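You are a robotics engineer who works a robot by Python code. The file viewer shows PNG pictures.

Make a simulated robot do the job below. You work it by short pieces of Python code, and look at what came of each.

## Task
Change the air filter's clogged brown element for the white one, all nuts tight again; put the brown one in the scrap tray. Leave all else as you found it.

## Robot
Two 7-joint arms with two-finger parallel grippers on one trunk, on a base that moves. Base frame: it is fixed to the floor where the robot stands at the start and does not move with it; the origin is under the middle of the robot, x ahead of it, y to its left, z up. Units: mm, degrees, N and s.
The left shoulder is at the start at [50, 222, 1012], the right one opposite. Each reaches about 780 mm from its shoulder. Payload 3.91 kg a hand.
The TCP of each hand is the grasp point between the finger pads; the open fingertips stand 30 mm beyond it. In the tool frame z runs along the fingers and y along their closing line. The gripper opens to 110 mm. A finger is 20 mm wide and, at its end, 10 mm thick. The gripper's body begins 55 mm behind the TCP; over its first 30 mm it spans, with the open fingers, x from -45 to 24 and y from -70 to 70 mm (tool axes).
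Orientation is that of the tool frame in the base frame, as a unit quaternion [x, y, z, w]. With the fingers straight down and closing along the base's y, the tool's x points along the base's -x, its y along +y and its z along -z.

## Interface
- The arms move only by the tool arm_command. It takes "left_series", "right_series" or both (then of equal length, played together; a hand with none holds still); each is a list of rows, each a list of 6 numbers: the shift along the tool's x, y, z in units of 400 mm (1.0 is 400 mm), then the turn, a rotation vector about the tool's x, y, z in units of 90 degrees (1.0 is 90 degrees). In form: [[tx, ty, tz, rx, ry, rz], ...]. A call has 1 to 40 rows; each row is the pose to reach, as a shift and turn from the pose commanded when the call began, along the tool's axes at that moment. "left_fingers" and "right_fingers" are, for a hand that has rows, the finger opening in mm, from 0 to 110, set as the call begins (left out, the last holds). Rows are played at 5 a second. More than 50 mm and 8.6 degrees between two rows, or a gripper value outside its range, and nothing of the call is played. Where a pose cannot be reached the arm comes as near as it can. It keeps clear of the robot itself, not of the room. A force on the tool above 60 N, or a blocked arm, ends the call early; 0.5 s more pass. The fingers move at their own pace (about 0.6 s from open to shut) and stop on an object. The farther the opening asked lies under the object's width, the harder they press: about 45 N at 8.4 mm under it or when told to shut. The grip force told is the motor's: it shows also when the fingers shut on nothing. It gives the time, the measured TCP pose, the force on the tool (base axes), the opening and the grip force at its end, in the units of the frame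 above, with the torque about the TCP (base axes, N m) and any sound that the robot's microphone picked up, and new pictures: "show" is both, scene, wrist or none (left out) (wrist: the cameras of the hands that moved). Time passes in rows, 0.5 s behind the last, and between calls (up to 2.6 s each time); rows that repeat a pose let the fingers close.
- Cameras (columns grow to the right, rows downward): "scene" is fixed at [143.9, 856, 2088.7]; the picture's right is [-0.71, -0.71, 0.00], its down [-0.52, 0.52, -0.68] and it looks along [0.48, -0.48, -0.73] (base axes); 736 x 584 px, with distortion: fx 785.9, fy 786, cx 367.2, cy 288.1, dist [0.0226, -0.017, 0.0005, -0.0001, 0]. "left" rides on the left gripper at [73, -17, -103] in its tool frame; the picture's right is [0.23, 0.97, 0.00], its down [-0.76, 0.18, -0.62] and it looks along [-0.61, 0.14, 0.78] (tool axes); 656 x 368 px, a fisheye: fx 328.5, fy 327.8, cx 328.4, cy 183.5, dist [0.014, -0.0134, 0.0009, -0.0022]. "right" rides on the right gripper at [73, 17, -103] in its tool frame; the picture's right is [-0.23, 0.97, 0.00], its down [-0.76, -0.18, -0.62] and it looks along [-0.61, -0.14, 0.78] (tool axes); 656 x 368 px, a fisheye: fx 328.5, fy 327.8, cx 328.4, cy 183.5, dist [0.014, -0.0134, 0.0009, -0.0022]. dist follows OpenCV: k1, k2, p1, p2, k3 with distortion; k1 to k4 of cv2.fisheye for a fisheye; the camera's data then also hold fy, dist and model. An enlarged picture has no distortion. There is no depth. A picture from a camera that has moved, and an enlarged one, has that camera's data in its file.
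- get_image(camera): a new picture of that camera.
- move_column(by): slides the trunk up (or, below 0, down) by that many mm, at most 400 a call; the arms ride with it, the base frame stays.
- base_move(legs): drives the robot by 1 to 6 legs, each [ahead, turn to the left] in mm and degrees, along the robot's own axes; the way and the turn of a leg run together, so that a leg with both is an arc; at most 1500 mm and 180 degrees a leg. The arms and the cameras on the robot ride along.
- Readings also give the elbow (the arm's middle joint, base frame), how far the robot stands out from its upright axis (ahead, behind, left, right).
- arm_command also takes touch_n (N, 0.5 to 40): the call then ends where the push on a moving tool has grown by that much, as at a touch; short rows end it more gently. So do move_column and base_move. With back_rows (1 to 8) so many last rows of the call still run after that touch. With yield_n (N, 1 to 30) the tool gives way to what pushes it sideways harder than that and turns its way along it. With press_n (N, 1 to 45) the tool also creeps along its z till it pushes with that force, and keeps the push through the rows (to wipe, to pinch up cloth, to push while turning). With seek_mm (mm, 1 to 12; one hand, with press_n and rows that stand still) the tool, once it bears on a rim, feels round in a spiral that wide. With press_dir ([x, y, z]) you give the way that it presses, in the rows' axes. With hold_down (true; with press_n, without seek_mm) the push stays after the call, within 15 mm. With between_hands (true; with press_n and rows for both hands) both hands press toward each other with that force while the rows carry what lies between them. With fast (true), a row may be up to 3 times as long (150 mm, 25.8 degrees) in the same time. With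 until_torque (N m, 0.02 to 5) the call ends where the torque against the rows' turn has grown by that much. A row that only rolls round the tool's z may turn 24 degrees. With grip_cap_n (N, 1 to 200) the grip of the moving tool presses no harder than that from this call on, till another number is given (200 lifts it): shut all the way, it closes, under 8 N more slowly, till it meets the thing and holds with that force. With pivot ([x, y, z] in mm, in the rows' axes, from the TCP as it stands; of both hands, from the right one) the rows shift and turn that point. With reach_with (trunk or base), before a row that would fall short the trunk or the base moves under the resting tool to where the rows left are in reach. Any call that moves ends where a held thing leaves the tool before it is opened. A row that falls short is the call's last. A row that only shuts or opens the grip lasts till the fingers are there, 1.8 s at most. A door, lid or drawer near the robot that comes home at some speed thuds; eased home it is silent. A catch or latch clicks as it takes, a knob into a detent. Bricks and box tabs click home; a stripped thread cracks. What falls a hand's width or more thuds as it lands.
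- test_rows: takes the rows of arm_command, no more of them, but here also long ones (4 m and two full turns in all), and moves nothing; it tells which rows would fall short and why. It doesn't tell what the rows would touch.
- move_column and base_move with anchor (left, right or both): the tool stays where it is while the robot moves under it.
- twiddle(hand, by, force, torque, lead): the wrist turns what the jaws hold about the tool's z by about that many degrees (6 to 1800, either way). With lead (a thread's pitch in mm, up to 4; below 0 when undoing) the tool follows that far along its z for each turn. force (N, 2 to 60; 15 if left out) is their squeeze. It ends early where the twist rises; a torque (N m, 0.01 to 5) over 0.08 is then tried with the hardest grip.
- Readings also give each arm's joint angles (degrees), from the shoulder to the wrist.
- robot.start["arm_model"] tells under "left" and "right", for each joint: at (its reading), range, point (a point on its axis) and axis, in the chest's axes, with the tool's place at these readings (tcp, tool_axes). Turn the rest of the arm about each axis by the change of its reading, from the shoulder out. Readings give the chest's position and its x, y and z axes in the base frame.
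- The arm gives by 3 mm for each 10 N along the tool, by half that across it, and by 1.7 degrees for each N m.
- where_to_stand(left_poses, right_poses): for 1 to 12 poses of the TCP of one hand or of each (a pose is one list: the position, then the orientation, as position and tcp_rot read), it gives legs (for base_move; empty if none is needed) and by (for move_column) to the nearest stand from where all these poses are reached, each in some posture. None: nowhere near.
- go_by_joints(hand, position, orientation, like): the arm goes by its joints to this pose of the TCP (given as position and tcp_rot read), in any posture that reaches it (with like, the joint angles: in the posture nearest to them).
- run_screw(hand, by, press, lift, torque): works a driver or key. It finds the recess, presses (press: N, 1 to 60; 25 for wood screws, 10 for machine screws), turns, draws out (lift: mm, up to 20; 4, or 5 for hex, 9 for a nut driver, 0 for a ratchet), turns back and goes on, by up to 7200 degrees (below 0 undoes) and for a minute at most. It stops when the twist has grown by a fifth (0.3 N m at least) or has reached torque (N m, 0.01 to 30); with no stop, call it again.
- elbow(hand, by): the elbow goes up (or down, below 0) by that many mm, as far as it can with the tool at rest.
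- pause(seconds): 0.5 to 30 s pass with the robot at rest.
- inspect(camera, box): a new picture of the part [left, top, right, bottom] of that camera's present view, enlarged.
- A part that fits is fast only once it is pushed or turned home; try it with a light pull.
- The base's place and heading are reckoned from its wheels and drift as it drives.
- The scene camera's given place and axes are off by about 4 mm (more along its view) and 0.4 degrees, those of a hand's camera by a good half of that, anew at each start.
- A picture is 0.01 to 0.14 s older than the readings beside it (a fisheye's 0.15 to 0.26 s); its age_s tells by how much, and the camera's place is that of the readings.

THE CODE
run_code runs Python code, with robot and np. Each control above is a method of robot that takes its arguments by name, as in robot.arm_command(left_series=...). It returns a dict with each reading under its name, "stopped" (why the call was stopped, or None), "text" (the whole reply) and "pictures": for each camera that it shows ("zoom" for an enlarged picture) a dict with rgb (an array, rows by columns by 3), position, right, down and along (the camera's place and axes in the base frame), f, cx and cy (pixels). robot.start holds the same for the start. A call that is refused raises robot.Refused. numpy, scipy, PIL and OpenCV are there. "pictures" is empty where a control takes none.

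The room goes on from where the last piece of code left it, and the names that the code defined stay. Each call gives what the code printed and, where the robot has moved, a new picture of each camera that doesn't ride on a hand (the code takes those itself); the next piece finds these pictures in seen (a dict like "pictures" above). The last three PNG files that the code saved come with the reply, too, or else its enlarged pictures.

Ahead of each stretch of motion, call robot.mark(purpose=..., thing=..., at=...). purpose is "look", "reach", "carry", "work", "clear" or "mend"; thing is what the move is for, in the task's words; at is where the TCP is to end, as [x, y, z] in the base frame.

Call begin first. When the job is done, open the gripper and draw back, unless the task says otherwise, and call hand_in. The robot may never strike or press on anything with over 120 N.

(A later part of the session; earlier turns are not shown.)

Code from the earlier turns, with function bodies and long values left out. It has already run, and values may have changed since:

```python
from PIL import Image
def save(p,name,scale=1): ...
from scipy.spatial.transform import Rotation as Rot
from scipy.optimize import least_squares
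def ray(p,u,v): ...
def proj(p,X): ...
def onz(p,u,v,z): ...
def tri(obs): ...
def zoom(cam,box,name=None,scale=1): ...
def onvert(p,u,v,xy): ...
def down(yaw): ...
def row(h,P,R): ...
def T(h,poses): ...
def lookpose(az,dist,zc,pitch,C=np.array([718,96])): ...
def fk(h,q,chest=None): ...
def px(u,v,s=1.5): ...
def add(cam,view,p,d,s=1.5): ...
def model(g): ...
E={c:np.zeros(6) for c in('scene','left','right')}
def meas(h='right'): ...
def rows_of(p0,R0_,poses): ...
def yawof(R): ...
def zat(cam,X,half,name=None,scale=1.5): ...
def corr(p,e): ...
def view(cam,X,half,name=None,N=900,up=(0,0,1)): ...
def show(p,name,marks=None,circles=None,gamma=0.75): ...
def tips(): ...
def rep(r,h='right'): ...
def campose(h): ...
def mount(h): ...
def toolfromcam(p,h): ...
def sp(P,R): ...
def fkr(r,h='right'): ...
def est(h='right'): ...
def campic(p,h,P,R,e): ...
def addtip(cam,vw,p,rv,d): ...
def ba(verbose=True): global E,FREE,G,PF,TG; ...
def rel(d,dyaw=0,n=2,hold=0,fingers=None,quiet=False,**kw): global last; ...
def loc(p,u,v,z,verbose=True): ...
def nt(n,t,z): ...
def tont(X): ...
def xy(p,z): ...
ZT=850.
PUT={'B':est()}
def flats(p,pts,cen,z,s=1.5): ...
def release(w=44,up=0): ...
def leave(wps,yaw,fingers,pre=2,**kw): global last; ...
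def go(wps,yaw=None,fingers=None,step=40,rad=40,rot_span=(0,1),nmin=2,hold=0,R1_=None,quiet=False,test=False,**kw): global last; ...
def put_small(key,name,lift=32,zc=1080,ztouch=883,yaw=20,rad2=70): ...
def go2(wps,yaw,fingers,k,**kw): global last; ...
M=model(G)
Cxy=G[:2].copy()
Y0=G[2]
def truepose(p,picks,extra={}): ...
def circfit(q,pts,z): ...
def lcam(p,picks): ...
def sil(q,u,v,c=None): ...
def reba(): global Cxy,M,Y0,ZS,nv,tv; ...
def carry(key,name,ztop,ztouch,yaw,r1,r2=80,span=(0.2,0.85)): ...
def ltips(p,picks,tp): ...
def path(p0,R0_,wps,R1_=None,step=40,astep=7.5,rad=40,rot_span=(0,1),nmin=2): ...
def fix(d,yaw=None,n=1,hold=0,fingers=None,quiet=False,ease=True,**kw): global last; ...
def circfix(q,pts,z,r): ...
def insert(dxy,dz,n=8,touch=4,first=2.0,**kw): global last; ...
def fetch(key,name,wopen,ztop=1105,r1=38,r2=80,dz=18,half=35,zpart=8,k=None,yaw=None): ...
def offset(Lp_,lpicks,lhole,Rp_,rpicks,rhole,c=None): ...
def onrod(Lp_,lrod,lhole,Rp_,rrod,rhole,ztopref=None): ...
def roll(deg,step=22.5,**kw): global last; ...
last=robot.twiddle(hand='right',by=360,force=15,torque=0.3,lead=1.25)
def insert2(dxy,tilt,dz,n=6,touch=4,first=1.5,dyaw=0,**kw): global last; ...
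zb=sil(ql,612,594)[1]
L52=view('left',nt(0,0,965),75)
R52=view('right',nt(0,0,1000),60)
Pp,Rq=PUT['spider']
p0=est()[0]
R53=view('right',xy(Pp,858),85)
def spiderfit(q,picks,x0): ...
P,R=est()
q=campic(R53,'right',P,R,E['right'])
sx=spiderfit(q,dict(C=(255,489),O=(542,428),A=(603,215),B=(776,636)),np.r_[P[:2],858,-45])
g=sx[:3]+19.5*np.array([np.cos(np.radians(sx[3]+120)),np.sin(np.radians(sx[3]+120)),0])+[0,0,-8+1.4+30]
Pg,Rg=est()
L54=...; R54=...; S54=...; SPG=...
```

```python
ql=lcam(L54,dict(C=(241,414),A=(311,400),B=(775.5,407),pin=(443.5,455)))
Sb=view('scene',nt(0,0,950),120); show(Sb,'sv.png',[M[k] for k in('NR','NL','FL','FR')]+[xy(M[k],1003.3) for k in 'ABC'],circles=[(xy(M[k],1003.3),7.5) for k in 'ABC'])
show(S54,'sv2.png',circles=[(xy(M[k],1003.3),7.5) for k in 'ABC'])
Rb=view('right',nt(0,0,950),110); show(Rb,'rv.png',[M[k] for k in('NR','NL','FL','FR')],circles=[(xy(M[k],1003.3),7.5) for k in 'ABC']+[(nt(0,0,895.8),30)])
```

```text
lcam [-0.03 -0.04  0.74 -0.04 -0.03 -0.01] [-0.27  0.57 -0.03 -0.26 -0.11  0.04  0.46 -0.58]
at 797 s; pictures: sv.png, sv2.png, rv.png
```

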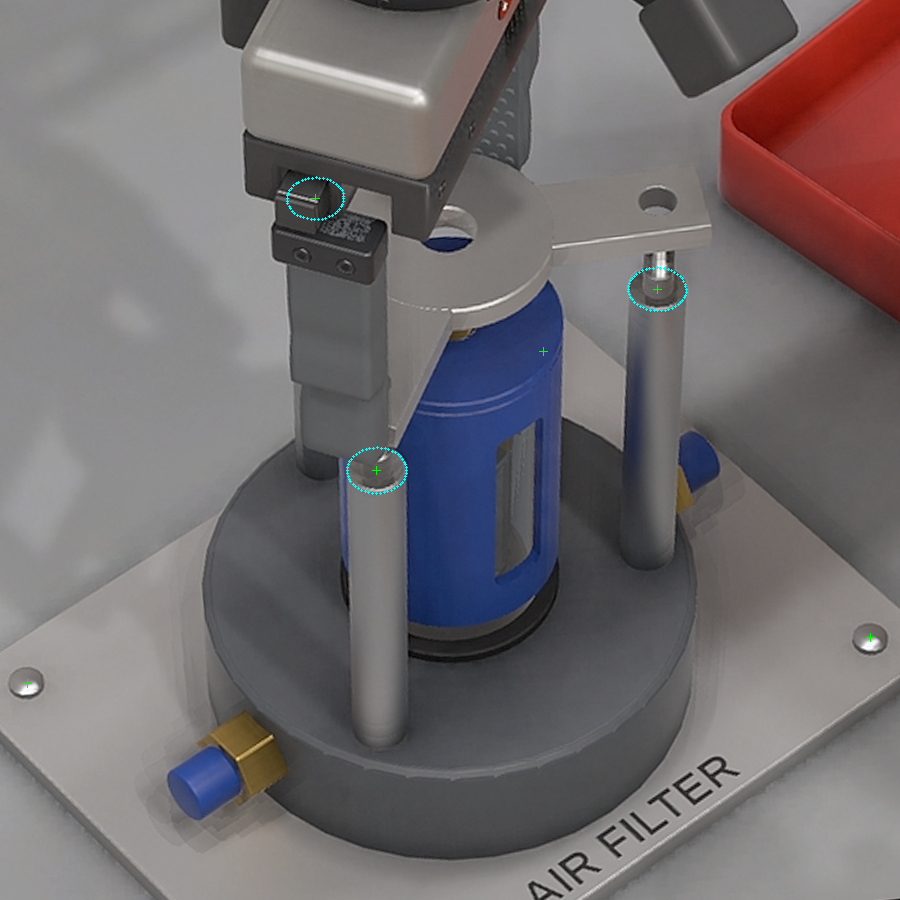

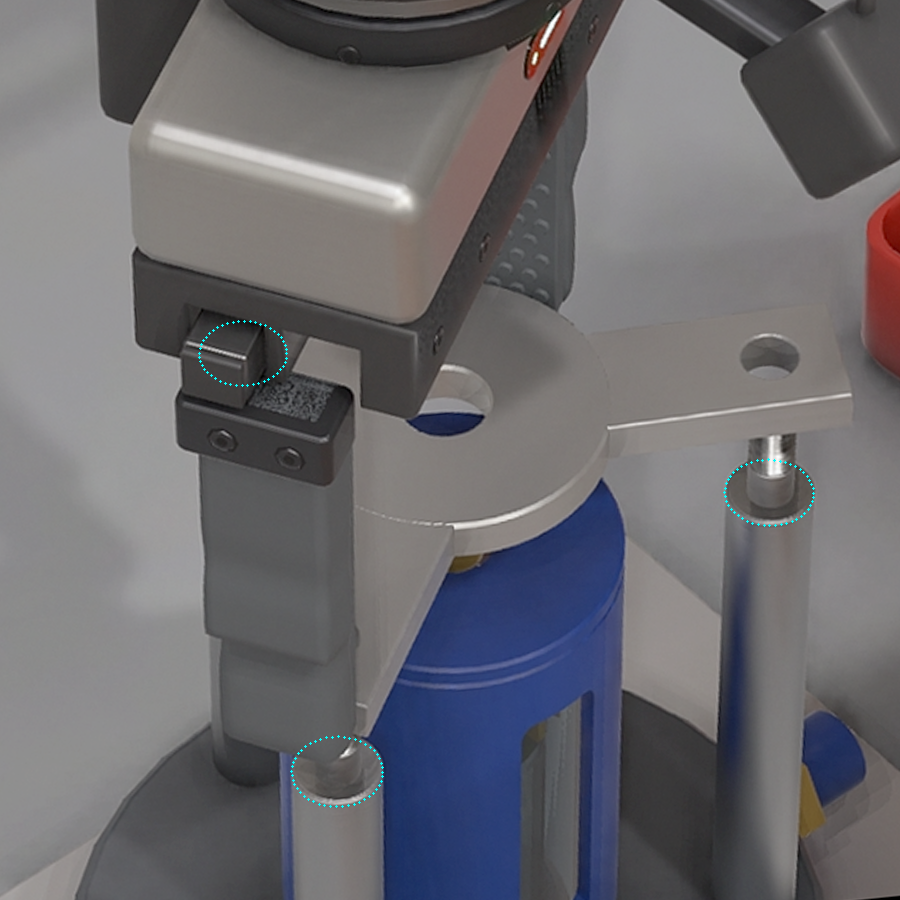

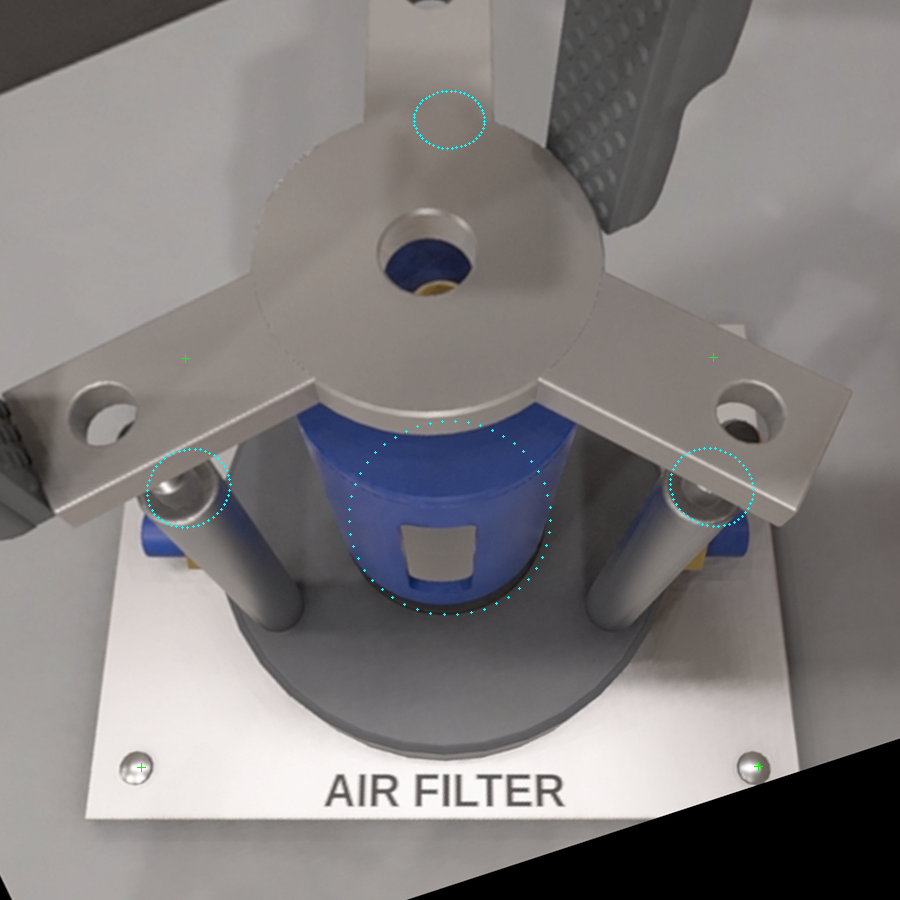

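```python
P0,R0_=est(); qs=corr(S54,E['scene'])
def sp_pts(x,L=66.5,hw=10.5):
    o={'O':x[:3]}
    for n,a in(('A',0),('B',240),('C',120)):
        e=np.array([np.cos(np.radians(a+x[3])),np.sin(np.radians(a+x[3])),0]); f=np.array([-e[1],e[0],0])
        o[n]=x[:3]+54.95*e; o[n+'+']=x[:3]+L*e+hw*f; o[n+'-']=x[:3]+L*e-hw*f
    return o
def f(x):
    P=P0+x[4:7]; R=Rot.from_rotvec(x[7:10],degrees=True)*R0_; o=sp_pts(x,x[10],x[11]); out=[]
    q=campic(R54,'right',P,R,E['right'])
    for n,uv in {'C':(171,516),'O':(461,394),'A':(477,180),'B':(738,548),'B+':(829,537),'B-':(778,643),'A+':(431,143),'A-':(527,145),'C+':(122,598)}.items(): out+=list((proj(q,o[n])[0]-uv)/1.2)
    q=campic(Rb,'right',P,R,E['right'])
    for X,uv in((xy(M['C'],1003.3),(180,486)),(xy(M['B'],1003.3),(703,486)),(M['NL'],(136,768)),(M['NR'],(753,768))): out+=list((proj(q,X)[0]-uv)/1.2)
    for n,uv in {'C+':(239,339),'B-':(848,340)}.items(): out+=list((proj(ql,o[n])[0]-uv)/1.)
    out+=list((proj(ql,o['C-']-[0,0,8])[0]-(123,391))/1.)
    sh=x[12:14]
    for X,uv in((o['B'],(770,357)),(o['B-'],(850,394)),(xy(M['B'],1003.3),(770,491)),(xy(M['C'],1003.3),(338,769))): out+=list((proj(qs,X)[0]+sh-uv)/1.2)
    return np.r_[out,x[4:7]/1.2,x[7:10]/0.08,(x[10]-66.5)/.5,(x[11]-10.5)/.5,sh/4]
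s=least_squares(f,np.r_[Cxy,1038.5,Y0,np.zeros(6),66.5,10.5,0,0]); print(s.x,s.fun)
print('offset',s.x[:2]-Cxy,'turn',s.x[3]-Y0, 'sd',np.sqrt(np.diag(np.linalg.inv(s.jac.T@s.jac)))[:4])
```

```text
[ 730.23  106.02 1038.4   -11.57   -0.5     0.08   -0.18    0.     -0.09
    0.02   66.57   10.66    0.78   -1.8 ] [ 0.92 -0.3   0.46  0.78 -0.35  0.11 -0.21  1.96 -0.52 -0.02 -0.21 -1.3
  0.31 -2.21  0.17 -0.16 -0.    0.86 -0.45  0.38 -0.09 -0.05 -0.3  -0.03
  0.32 -0.66  0.11 -1.15 -0.97 -1.25  0.01  2.16 -0.49 -0.07  1.1   0.23
 -0.39 -0.42 -0.28  0.4  -0.42  0.07 -0.15  0.03 -1.17  0.27  0.14  0.33
  0.2  -0.45]
offset [-0.19  1.92] turn 0.041885370391375076 sd [0.13 0.13 0.08 0.09]
at 797 s; pictures: none, as the robot has not moved
```

```python
insert2([0.2,-1.7],[0,0],29.5,n=5,touch=4,first=0.5)
L55=view('left',nt(0,0,1005),75); show(L55,'lv.png')
R55=view('right',xy(SPG,1012)-[0,12,0],80); show(R55,'rv.png')
```

```text
t 799.5 right [725.4, 122.3, 1037.5] yaw 18.2 lean [ 0.04 -0.23] F [-0.6, -0.2, 0.0] T [0.01, 0.02, -0.02] w 94.2 g 44.7 stopped: stopped in row 6 (right hand): the force on the tool changed by as much as was asked; the commanded pose now lies on the row's line, as far along as the tool got
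   q [93.1, 38.8, -90.7, 88.8, -87.6, 91.4, -119.9] elbow [648.4, -156.6, 1219.7]
   >> stopped in row 6 (right hand): the force on the tool changed by as much as was asked; the commanded pose now lies on the row's line, as far along as the tool got
   went [ -0.26  -1.96 -26.12]
at 800 s; pictures: scene, lv.png, rv.png
```

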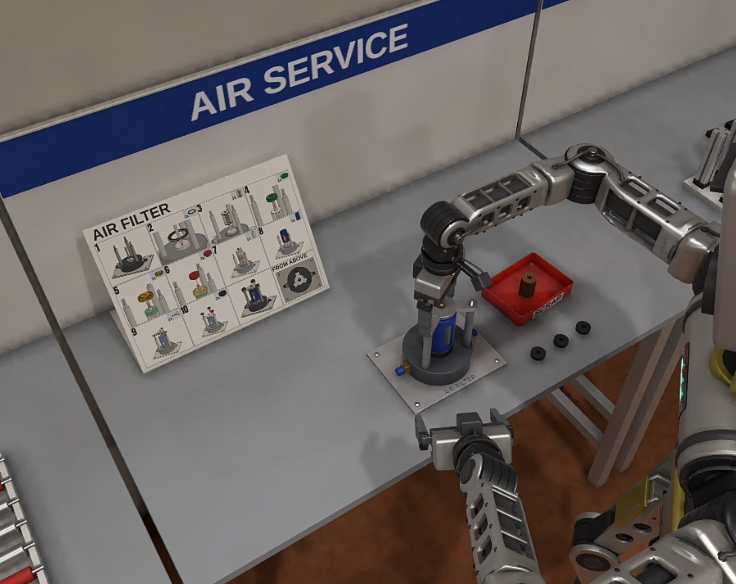

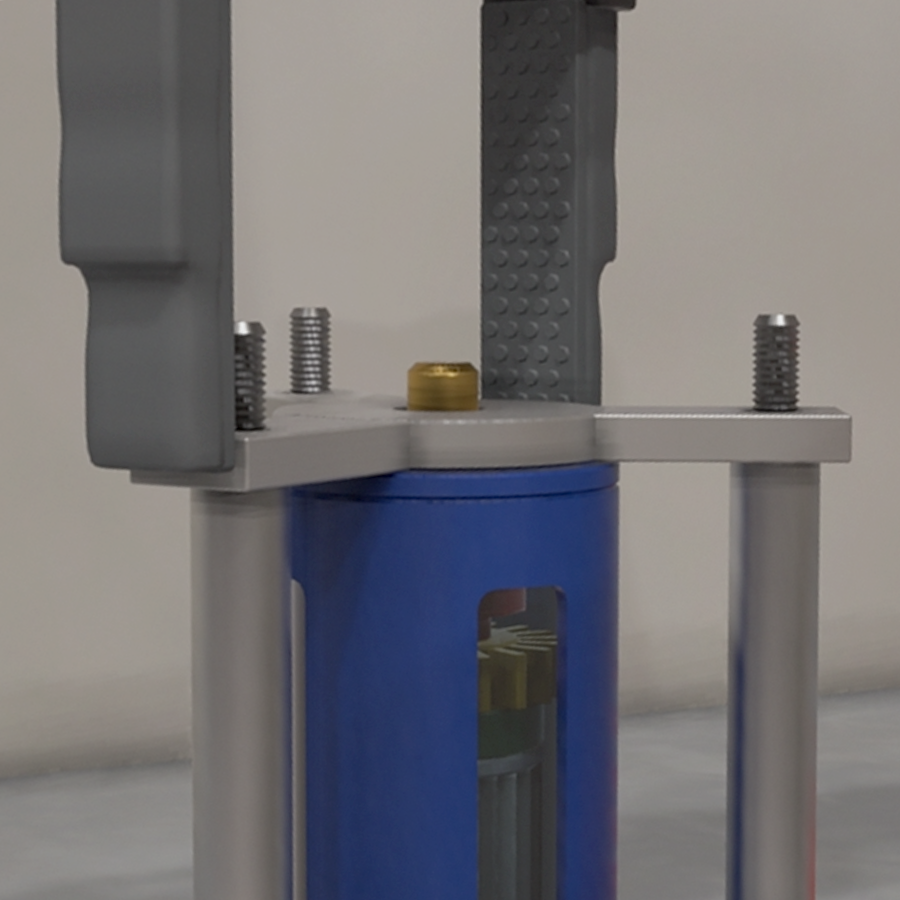

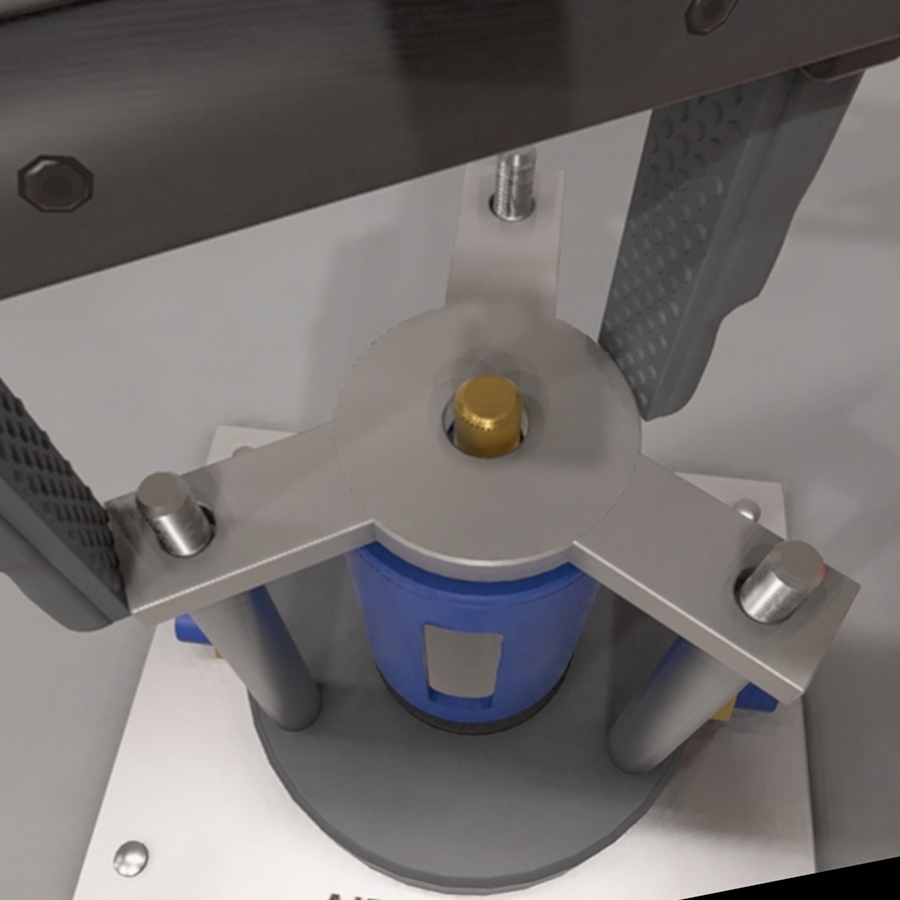

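```python
import inspect as _i
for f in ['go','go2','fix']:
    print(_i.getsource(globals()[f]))
print({k:(v[0],yawof(v[1])) for k,v in PUT.items()})
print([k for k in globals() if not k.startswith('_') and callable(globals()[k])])
```

```text
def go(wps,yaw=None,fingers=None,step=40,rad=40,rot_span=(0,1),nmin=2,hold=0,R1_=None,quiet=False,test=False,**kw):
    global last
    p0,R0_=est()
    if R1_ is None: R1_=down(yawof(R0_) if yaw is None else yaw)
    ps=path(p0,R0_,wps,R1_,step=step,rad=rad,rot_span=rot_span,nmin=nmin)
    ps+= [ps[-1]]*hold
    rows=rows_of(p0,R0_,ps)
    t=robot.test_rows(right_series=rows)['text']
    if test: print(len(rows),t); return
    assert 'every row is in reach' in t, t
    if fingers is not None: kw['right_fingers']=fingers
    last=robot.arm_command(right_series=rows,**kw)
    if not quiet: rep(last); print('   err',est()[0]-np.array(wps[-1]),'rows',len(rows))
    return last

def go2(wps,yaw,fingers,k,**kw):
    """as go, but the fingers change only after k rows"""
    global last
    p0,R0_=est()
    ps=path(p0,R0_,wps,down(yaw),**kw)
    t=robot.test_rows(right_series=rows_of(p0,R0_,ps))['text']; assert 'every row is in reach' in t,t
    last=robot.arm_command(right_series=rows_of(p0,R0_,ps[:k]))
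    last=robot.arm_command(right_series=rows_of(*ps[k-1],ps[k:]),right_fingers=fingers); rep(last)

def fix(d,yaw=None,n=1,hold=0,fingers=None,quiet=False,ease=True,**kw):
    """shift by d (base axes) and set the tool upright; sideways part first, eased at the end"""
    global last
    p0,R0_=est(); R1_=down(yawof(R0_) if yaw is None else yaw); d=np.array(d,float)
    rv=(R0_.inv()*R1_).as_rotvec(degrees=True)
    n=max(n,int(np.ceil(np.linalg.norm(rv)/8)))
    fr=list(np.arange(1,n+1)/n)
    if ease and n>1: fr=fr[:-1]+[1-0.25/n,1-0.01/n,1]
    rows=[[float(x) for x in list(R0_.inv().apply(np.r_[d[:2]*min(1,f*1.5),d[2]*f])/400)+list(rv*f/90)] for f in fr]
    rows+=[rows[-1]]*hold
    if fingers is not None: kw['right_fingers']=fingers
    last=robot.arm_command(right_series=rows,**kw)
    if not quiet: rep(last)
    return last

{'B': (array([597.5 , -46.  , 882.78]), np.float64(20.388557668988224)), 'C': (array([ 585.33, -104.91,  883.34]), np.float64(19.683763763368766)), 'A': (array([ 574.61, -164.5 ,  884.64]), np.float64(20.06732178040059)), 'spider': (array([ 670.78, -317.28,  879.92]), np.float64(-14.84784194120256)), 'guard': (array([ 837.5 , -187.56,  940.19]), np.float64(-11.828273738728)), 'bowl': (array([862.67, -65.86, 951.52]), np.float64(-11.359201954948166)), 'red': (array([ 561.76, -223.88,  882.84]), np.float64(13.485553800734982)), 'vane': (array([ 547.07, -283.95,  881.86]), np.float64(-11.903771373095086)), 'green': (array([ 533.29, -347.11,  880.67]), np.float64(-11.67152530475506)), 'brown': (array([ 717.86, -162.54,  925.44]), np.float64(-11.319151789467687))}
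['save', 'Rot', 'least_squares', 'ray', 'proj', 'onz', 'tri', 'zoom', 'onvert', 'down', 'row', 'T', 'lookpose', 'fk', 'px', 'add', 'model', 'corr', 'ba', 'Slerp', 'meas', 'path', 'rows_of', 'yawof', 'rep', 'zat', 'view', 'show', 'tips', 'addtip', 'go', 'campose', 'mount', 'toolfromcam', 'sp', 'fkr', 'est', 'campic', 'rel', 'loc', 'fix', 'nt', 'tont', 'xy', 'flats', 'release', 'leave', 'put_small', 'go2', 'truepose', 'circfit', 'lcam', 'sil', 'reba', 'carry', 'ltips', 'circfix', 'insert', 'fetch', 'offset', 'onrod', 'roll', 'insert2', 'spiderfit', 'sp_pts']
at 800 s; pictures: none, as the robot has not moved
```

```python
a=view('left',xy(Cxy,1010),90,'lv.png')
b=view('right',xy(Cxy,1010),90,'rv.png')
c=view('scene',[620,-40,860],260,'sv.png')
```

```text
at 800 s; pictures: lv.png, rv.png, sv.png
```

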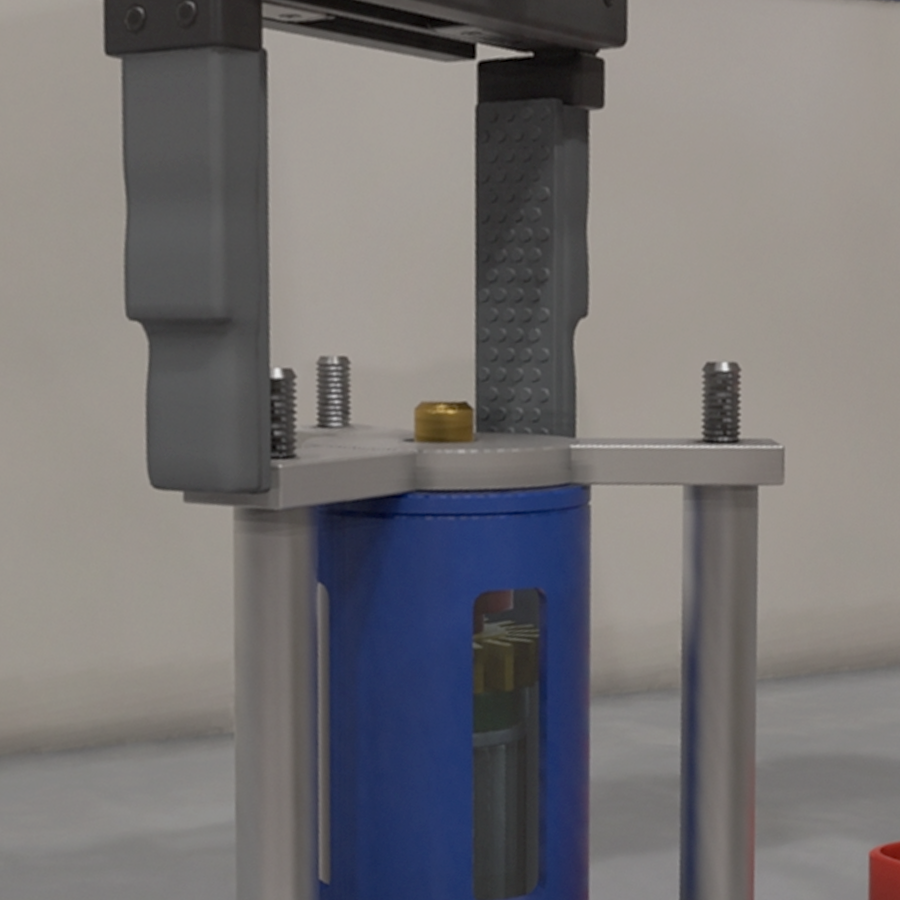

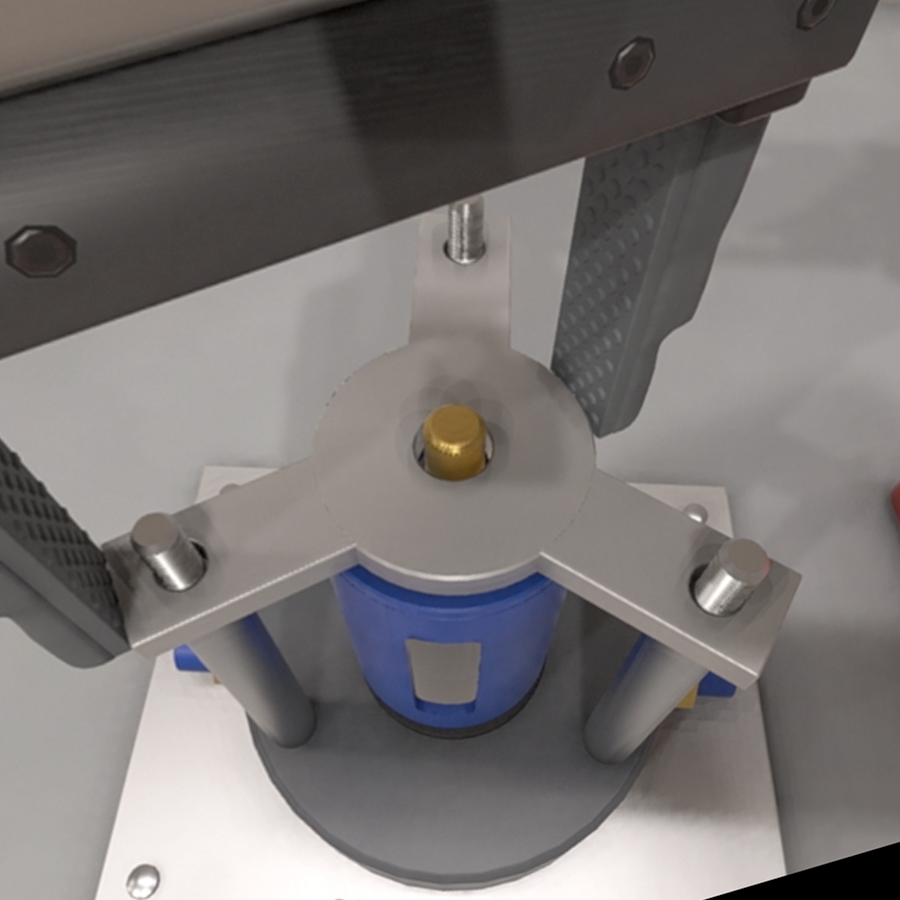

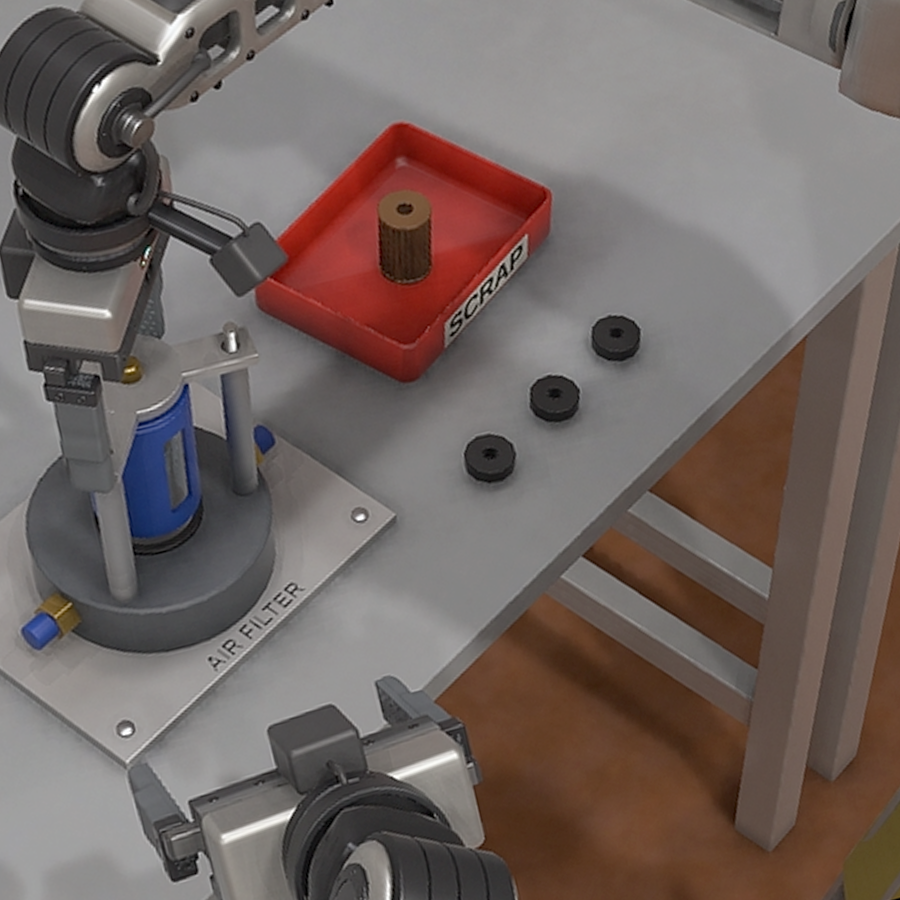

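```python
p0=est()[0]
robot.mark(purpose='clear',thing='spider',at=list(xy(p0,1075)))
release(103); rep(last)
R=fetch('A','black nut',43,zpart=14,dz=22,half=30,k=3)
a=view('left',xy(Cxy,1010),90,'lv.png')
```

```text
t 800.3 right [727.1, 122.7, 1036.2] yaw 18.2 lean [ 0.04 -0.23] F [0.4, 0.6, 0.3] T [0.01, 0.0, -0.01] w 103.2 g 0.1 stopped: None
   q [93.1, 38.9, -90.7, 88.7, -87.6, 91.4, -120.0] elbow [648.4, -156.6, 1219.7]
t 804.3 right [574.0, -165.7, 905.4] yaw 20.0 lean [0.23 0.04] F [-0.1, -0.8, 0.6] T [-0.03, 0.04, 0.01] w 43.0 g 0.2 stopped: None
   q [83.9, 102.8, -113.4, 137.0, -111.6, 69.3, -133.7] elbow [447.9, -403.8, 1205.0]
at 804 s; pictures: scene, rv.png, lv.png
```

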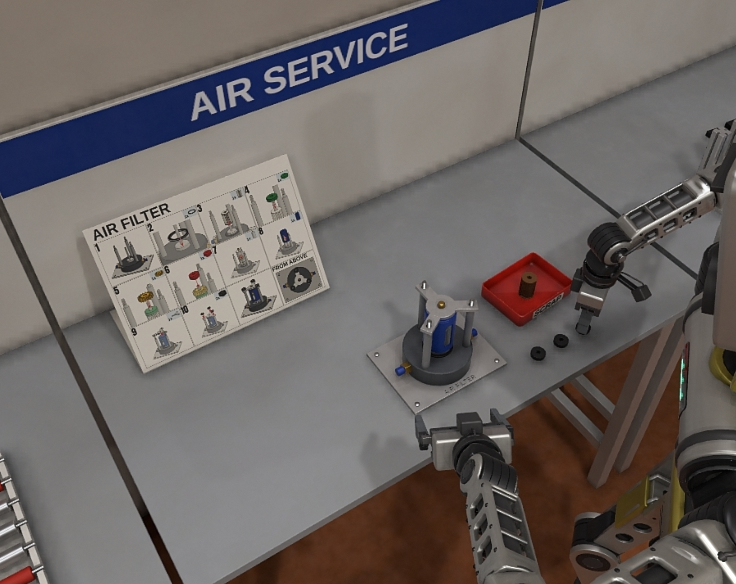

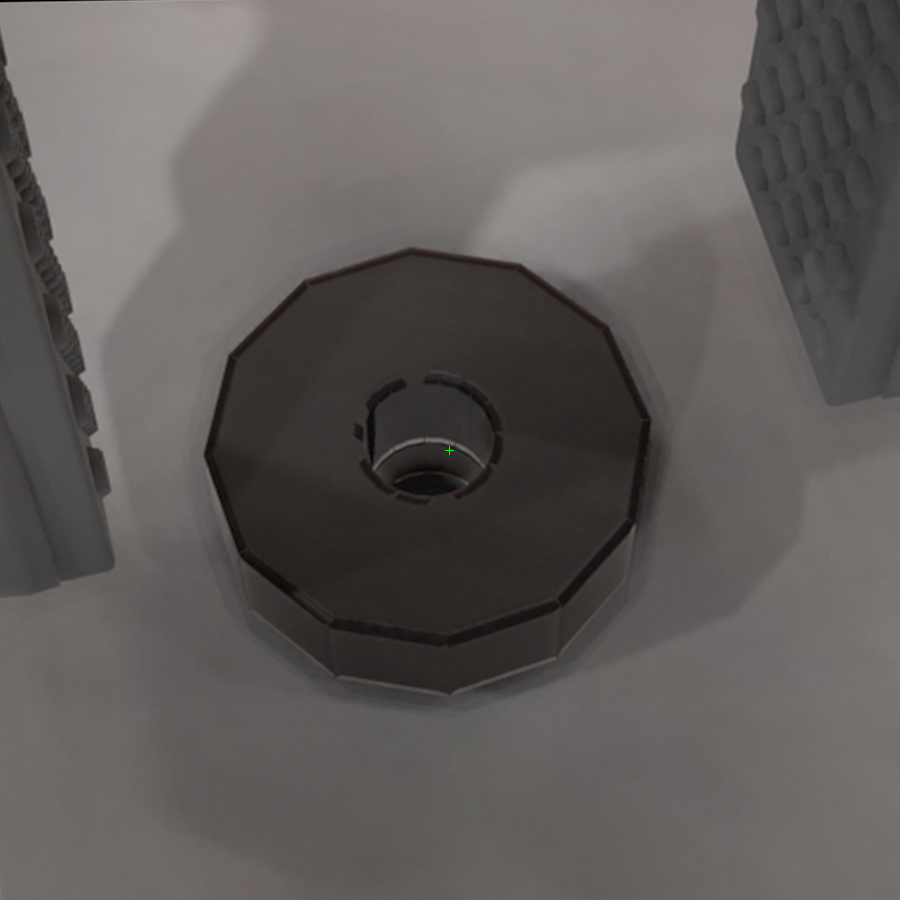

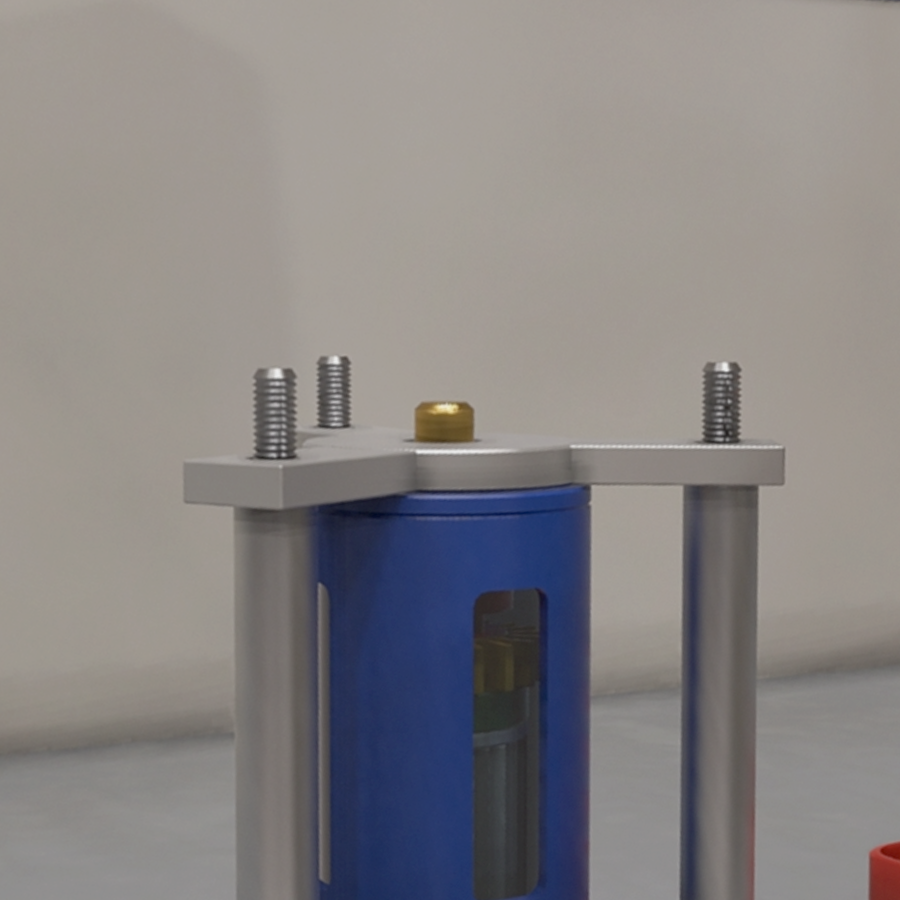

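```python
X,P=loc(R,429,437,ZT+14)
z=zoom('scene',[125,245,335,380]); Image.fromarray(z['rgb']).save('card.png')
z=zoom('scene',[185,255,330,350]); Image.fromarray(z['rgb']).save('card2.png')
```

```text
point [ 574.89 -163.85  864.  ] tcp [ 574.68 -164.6   905.76] offset from axis [0.03 0.71] offset from tcp [0.21 0.74]
at 804 s; pictures: card.png, card2.png
```

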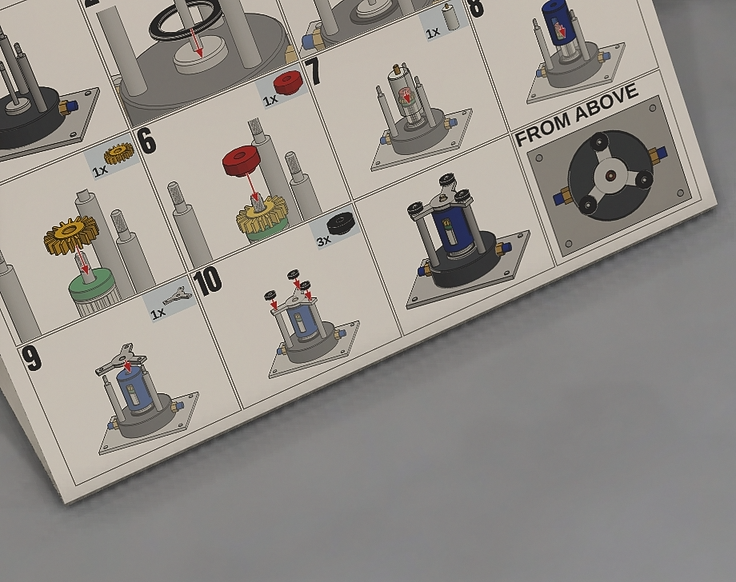

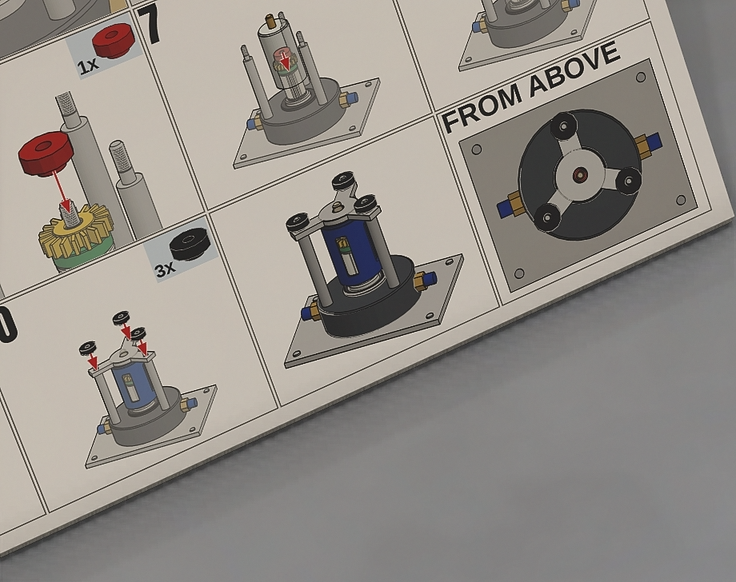

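```python
def nutflats(p,pts,z=ZT+14):
    P,Rr=est(); q=campic(p,'right',P,Rr,E['right'])
    Xs=np.array([onz(q,u,v,z) for u,v in pts]); c=Xs.mean(0)
    an=np.degrees(np.arctan2(Xs[:,1]-c[1],Xs[:,0]-c[0]))
    f=(np.degrees(np.angle(np.exp(1j*np.radians(an)*12).sum()))/12+15)%30
    print('centre',c,'flat normal',f,'radii',np.linalg.norm(Xs-c,axis=1).round(1)); return c,f
c,f=nutflats(R,[(412,249),(521,264),(608,326),(651,419),(634,522),(559,604),(447,643),(331,625),(243,554),(206,453),(231,355),(306,283)])
fix([0.2,0.7,883.3-P[2]],n=2,fingers=37,hold=1)
R=view('right',xy(PUT['A'][0],ZT+14),30,'rv.png')
```

```text
centre [ 574.87 -163.86  864.  ] flat normal 25.825149714623578 radii [14.8 15.  14.9 14.9 14.8 14.8 14.9 15.  14.8 14.9 14.9 14.7]
t 805.4 right [573.9, -164.5, 883.8] yaw 20.0 lean [0.23 0.04] F [0.7, -0.8, 0.1] T [0.0, -0.03, -0.02] w 37.2 g 0.1 stopped: None
   q [81.4, 99.8, -116.4, 134.8, -115.2, 64.9, -131.2] elbow [463.6, -399.3, 1203.3]
at 805 s; pictures: scene, rv.png
```

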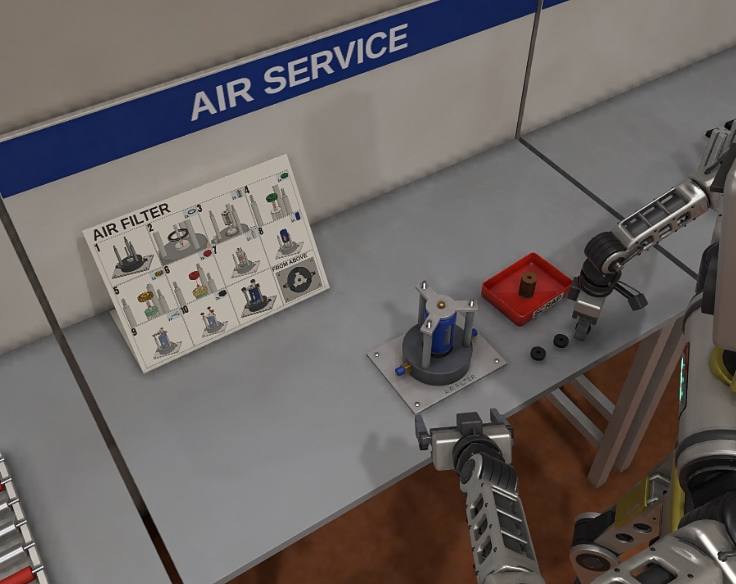

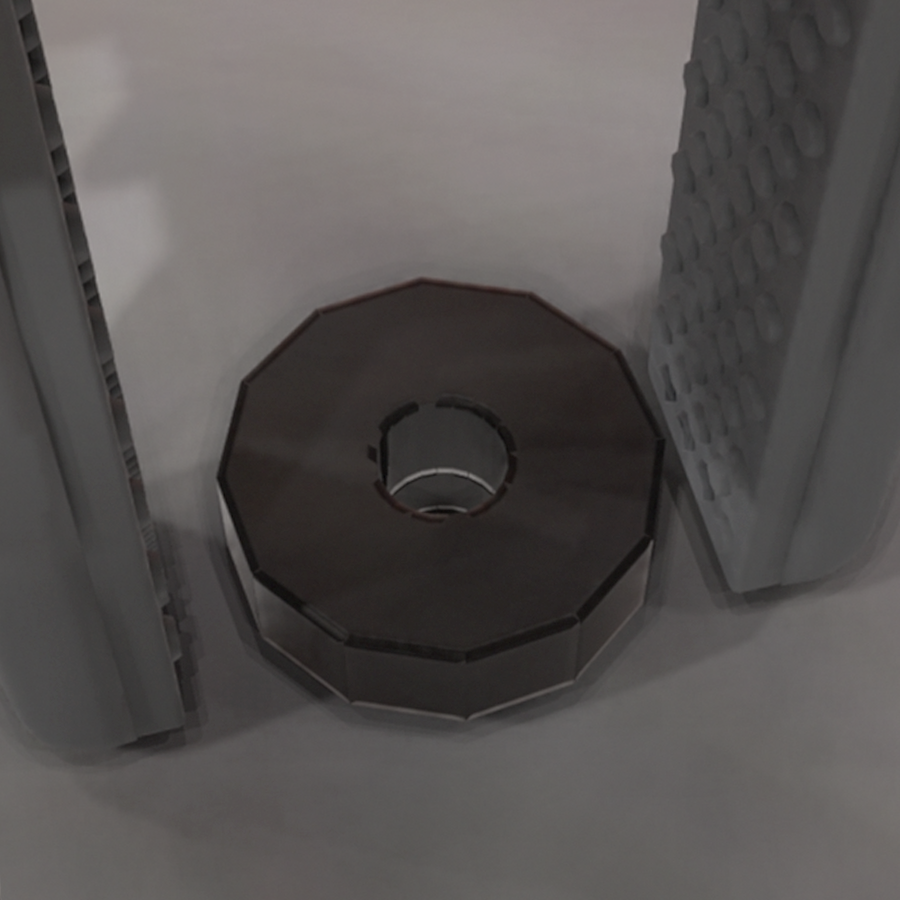

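```python
X,P=loc(R,443,460,ZT+14)
c,f=nutflats(R,[(421,279),(530,293),(618,349),(664,441),(655,540),(579,620),(467,657),(346,641),(255,570),(219,479),(243,383),(319,311)])
d=(c-P)[:2]; print(d)
assert np.linalg.norm(d)<1.8
fix([d[0],d[1],0],yaw=f,n=1,hold=3,fingers=10,grip_cap_n=25)
R=view('right',xy(PUT['A'][0],ZT+14),30,'rv.png')
print(est())
```

```text
point [ 574.03 -164.62  864.  ] tcp [ 573.85 -163.57  883.54] offset from axis [ 0.11 -1.06] offset from tcp [ 0.18 -1.05]
centre [ 574.15 -164.61  864.  ] flat normal 25.833925580521758 radii [14.9 14.9 14.9 14.8 15.1 14.9 14.8 14.9 14.7 14.9 14.9 14.8]
[ 0.3  -1.03]
t 806.3 right [573.1, -165.6, 883.4] yaw 25.9 lean [-0.5   0.12] F [0.0, -0.3, 0.6] T [0.0, -0.01, -0.03] w 29.1 g 22.3 stopped: None
   q [80.7, 99.8, -115.5, 134.4, -114.2, 64.9, -137.9] elbow [462.8, -398.9, 1206.4]
(array([ 574.08, -164.79,  883.49]), Rotation.from_matrix(array([[-0.9 , -0.44, -0.01],
                            [-0.44,  0.9 ,  0.  ],
                            [ 0.01,  0.01, -1.  ]])))
at 806 s; pictures: scene, rv.png
```

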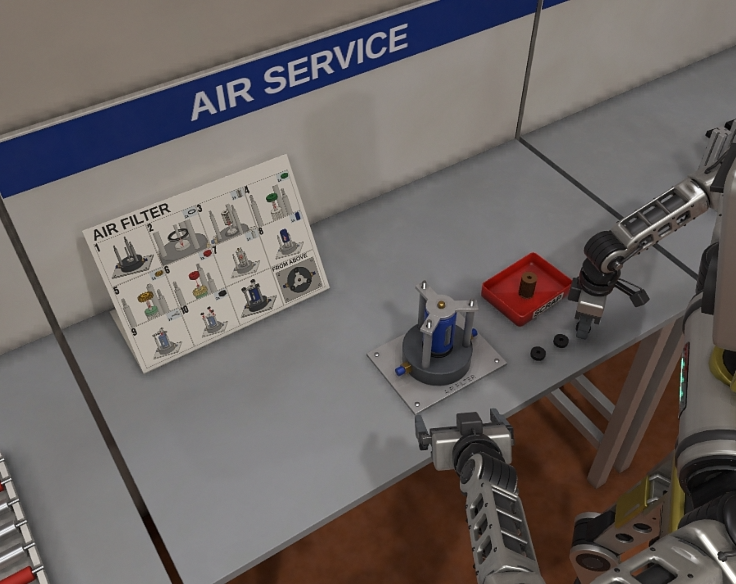

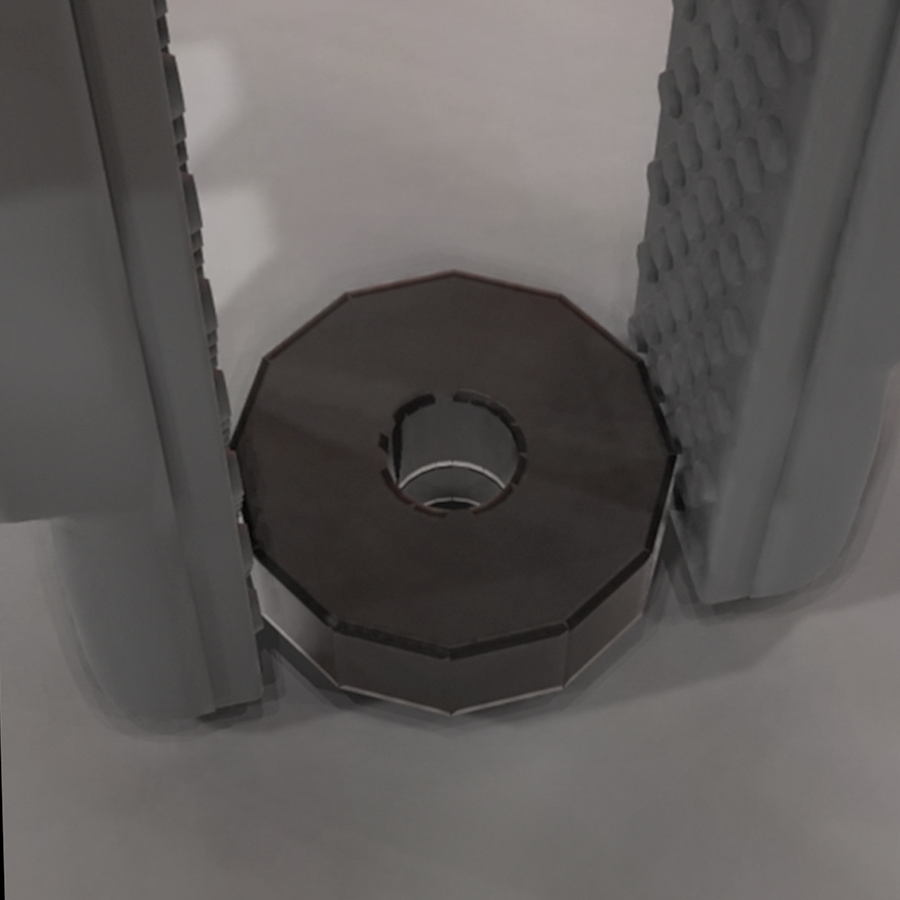

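```python
def tostud(k,yaw):
    p0=est()[0]; S=M[k]
    robot.mark(purpose='carry',thing='black nut',at=list(xy(S,1045)))
    go([xy(p0,1100),xy(S,1105),xy(S,1064.8)],yaw=yaw,rad=[150,38],rot_span=(0.3,0.8),hold=1)
tostud('A',28)
Lp=view('left',xy(Cxy,1025),75,'lv.png')
R=view('right',xy((M['A']+xy(Cxy,0))/2,1030),85,'rv.png')
show(R,'rv.png',[M[k] for k in ['A','B','C','pin']]); show(Lp,'lv.png',[M[k] for k in ['A','B','C','pin']])
```

```text
t 809.8 right [785.0, 94.0, 1065.0] yaw 27.8 lean [0.17 0.28] F [-0.5, 0.5, -0.4] T [0.0, -0.02, 0.02] w 29.1 g 22.4 stopped: None
   q [95.8, 39.6, -90.0, 76.5, -86.5, 94.5, -142.4] elbow [646.1, -157.6, 1230.7]
   err [ 0.87  1.12 -0.17] rows 17
at 810 s; pictures: scene, rv.png, lv.png
```

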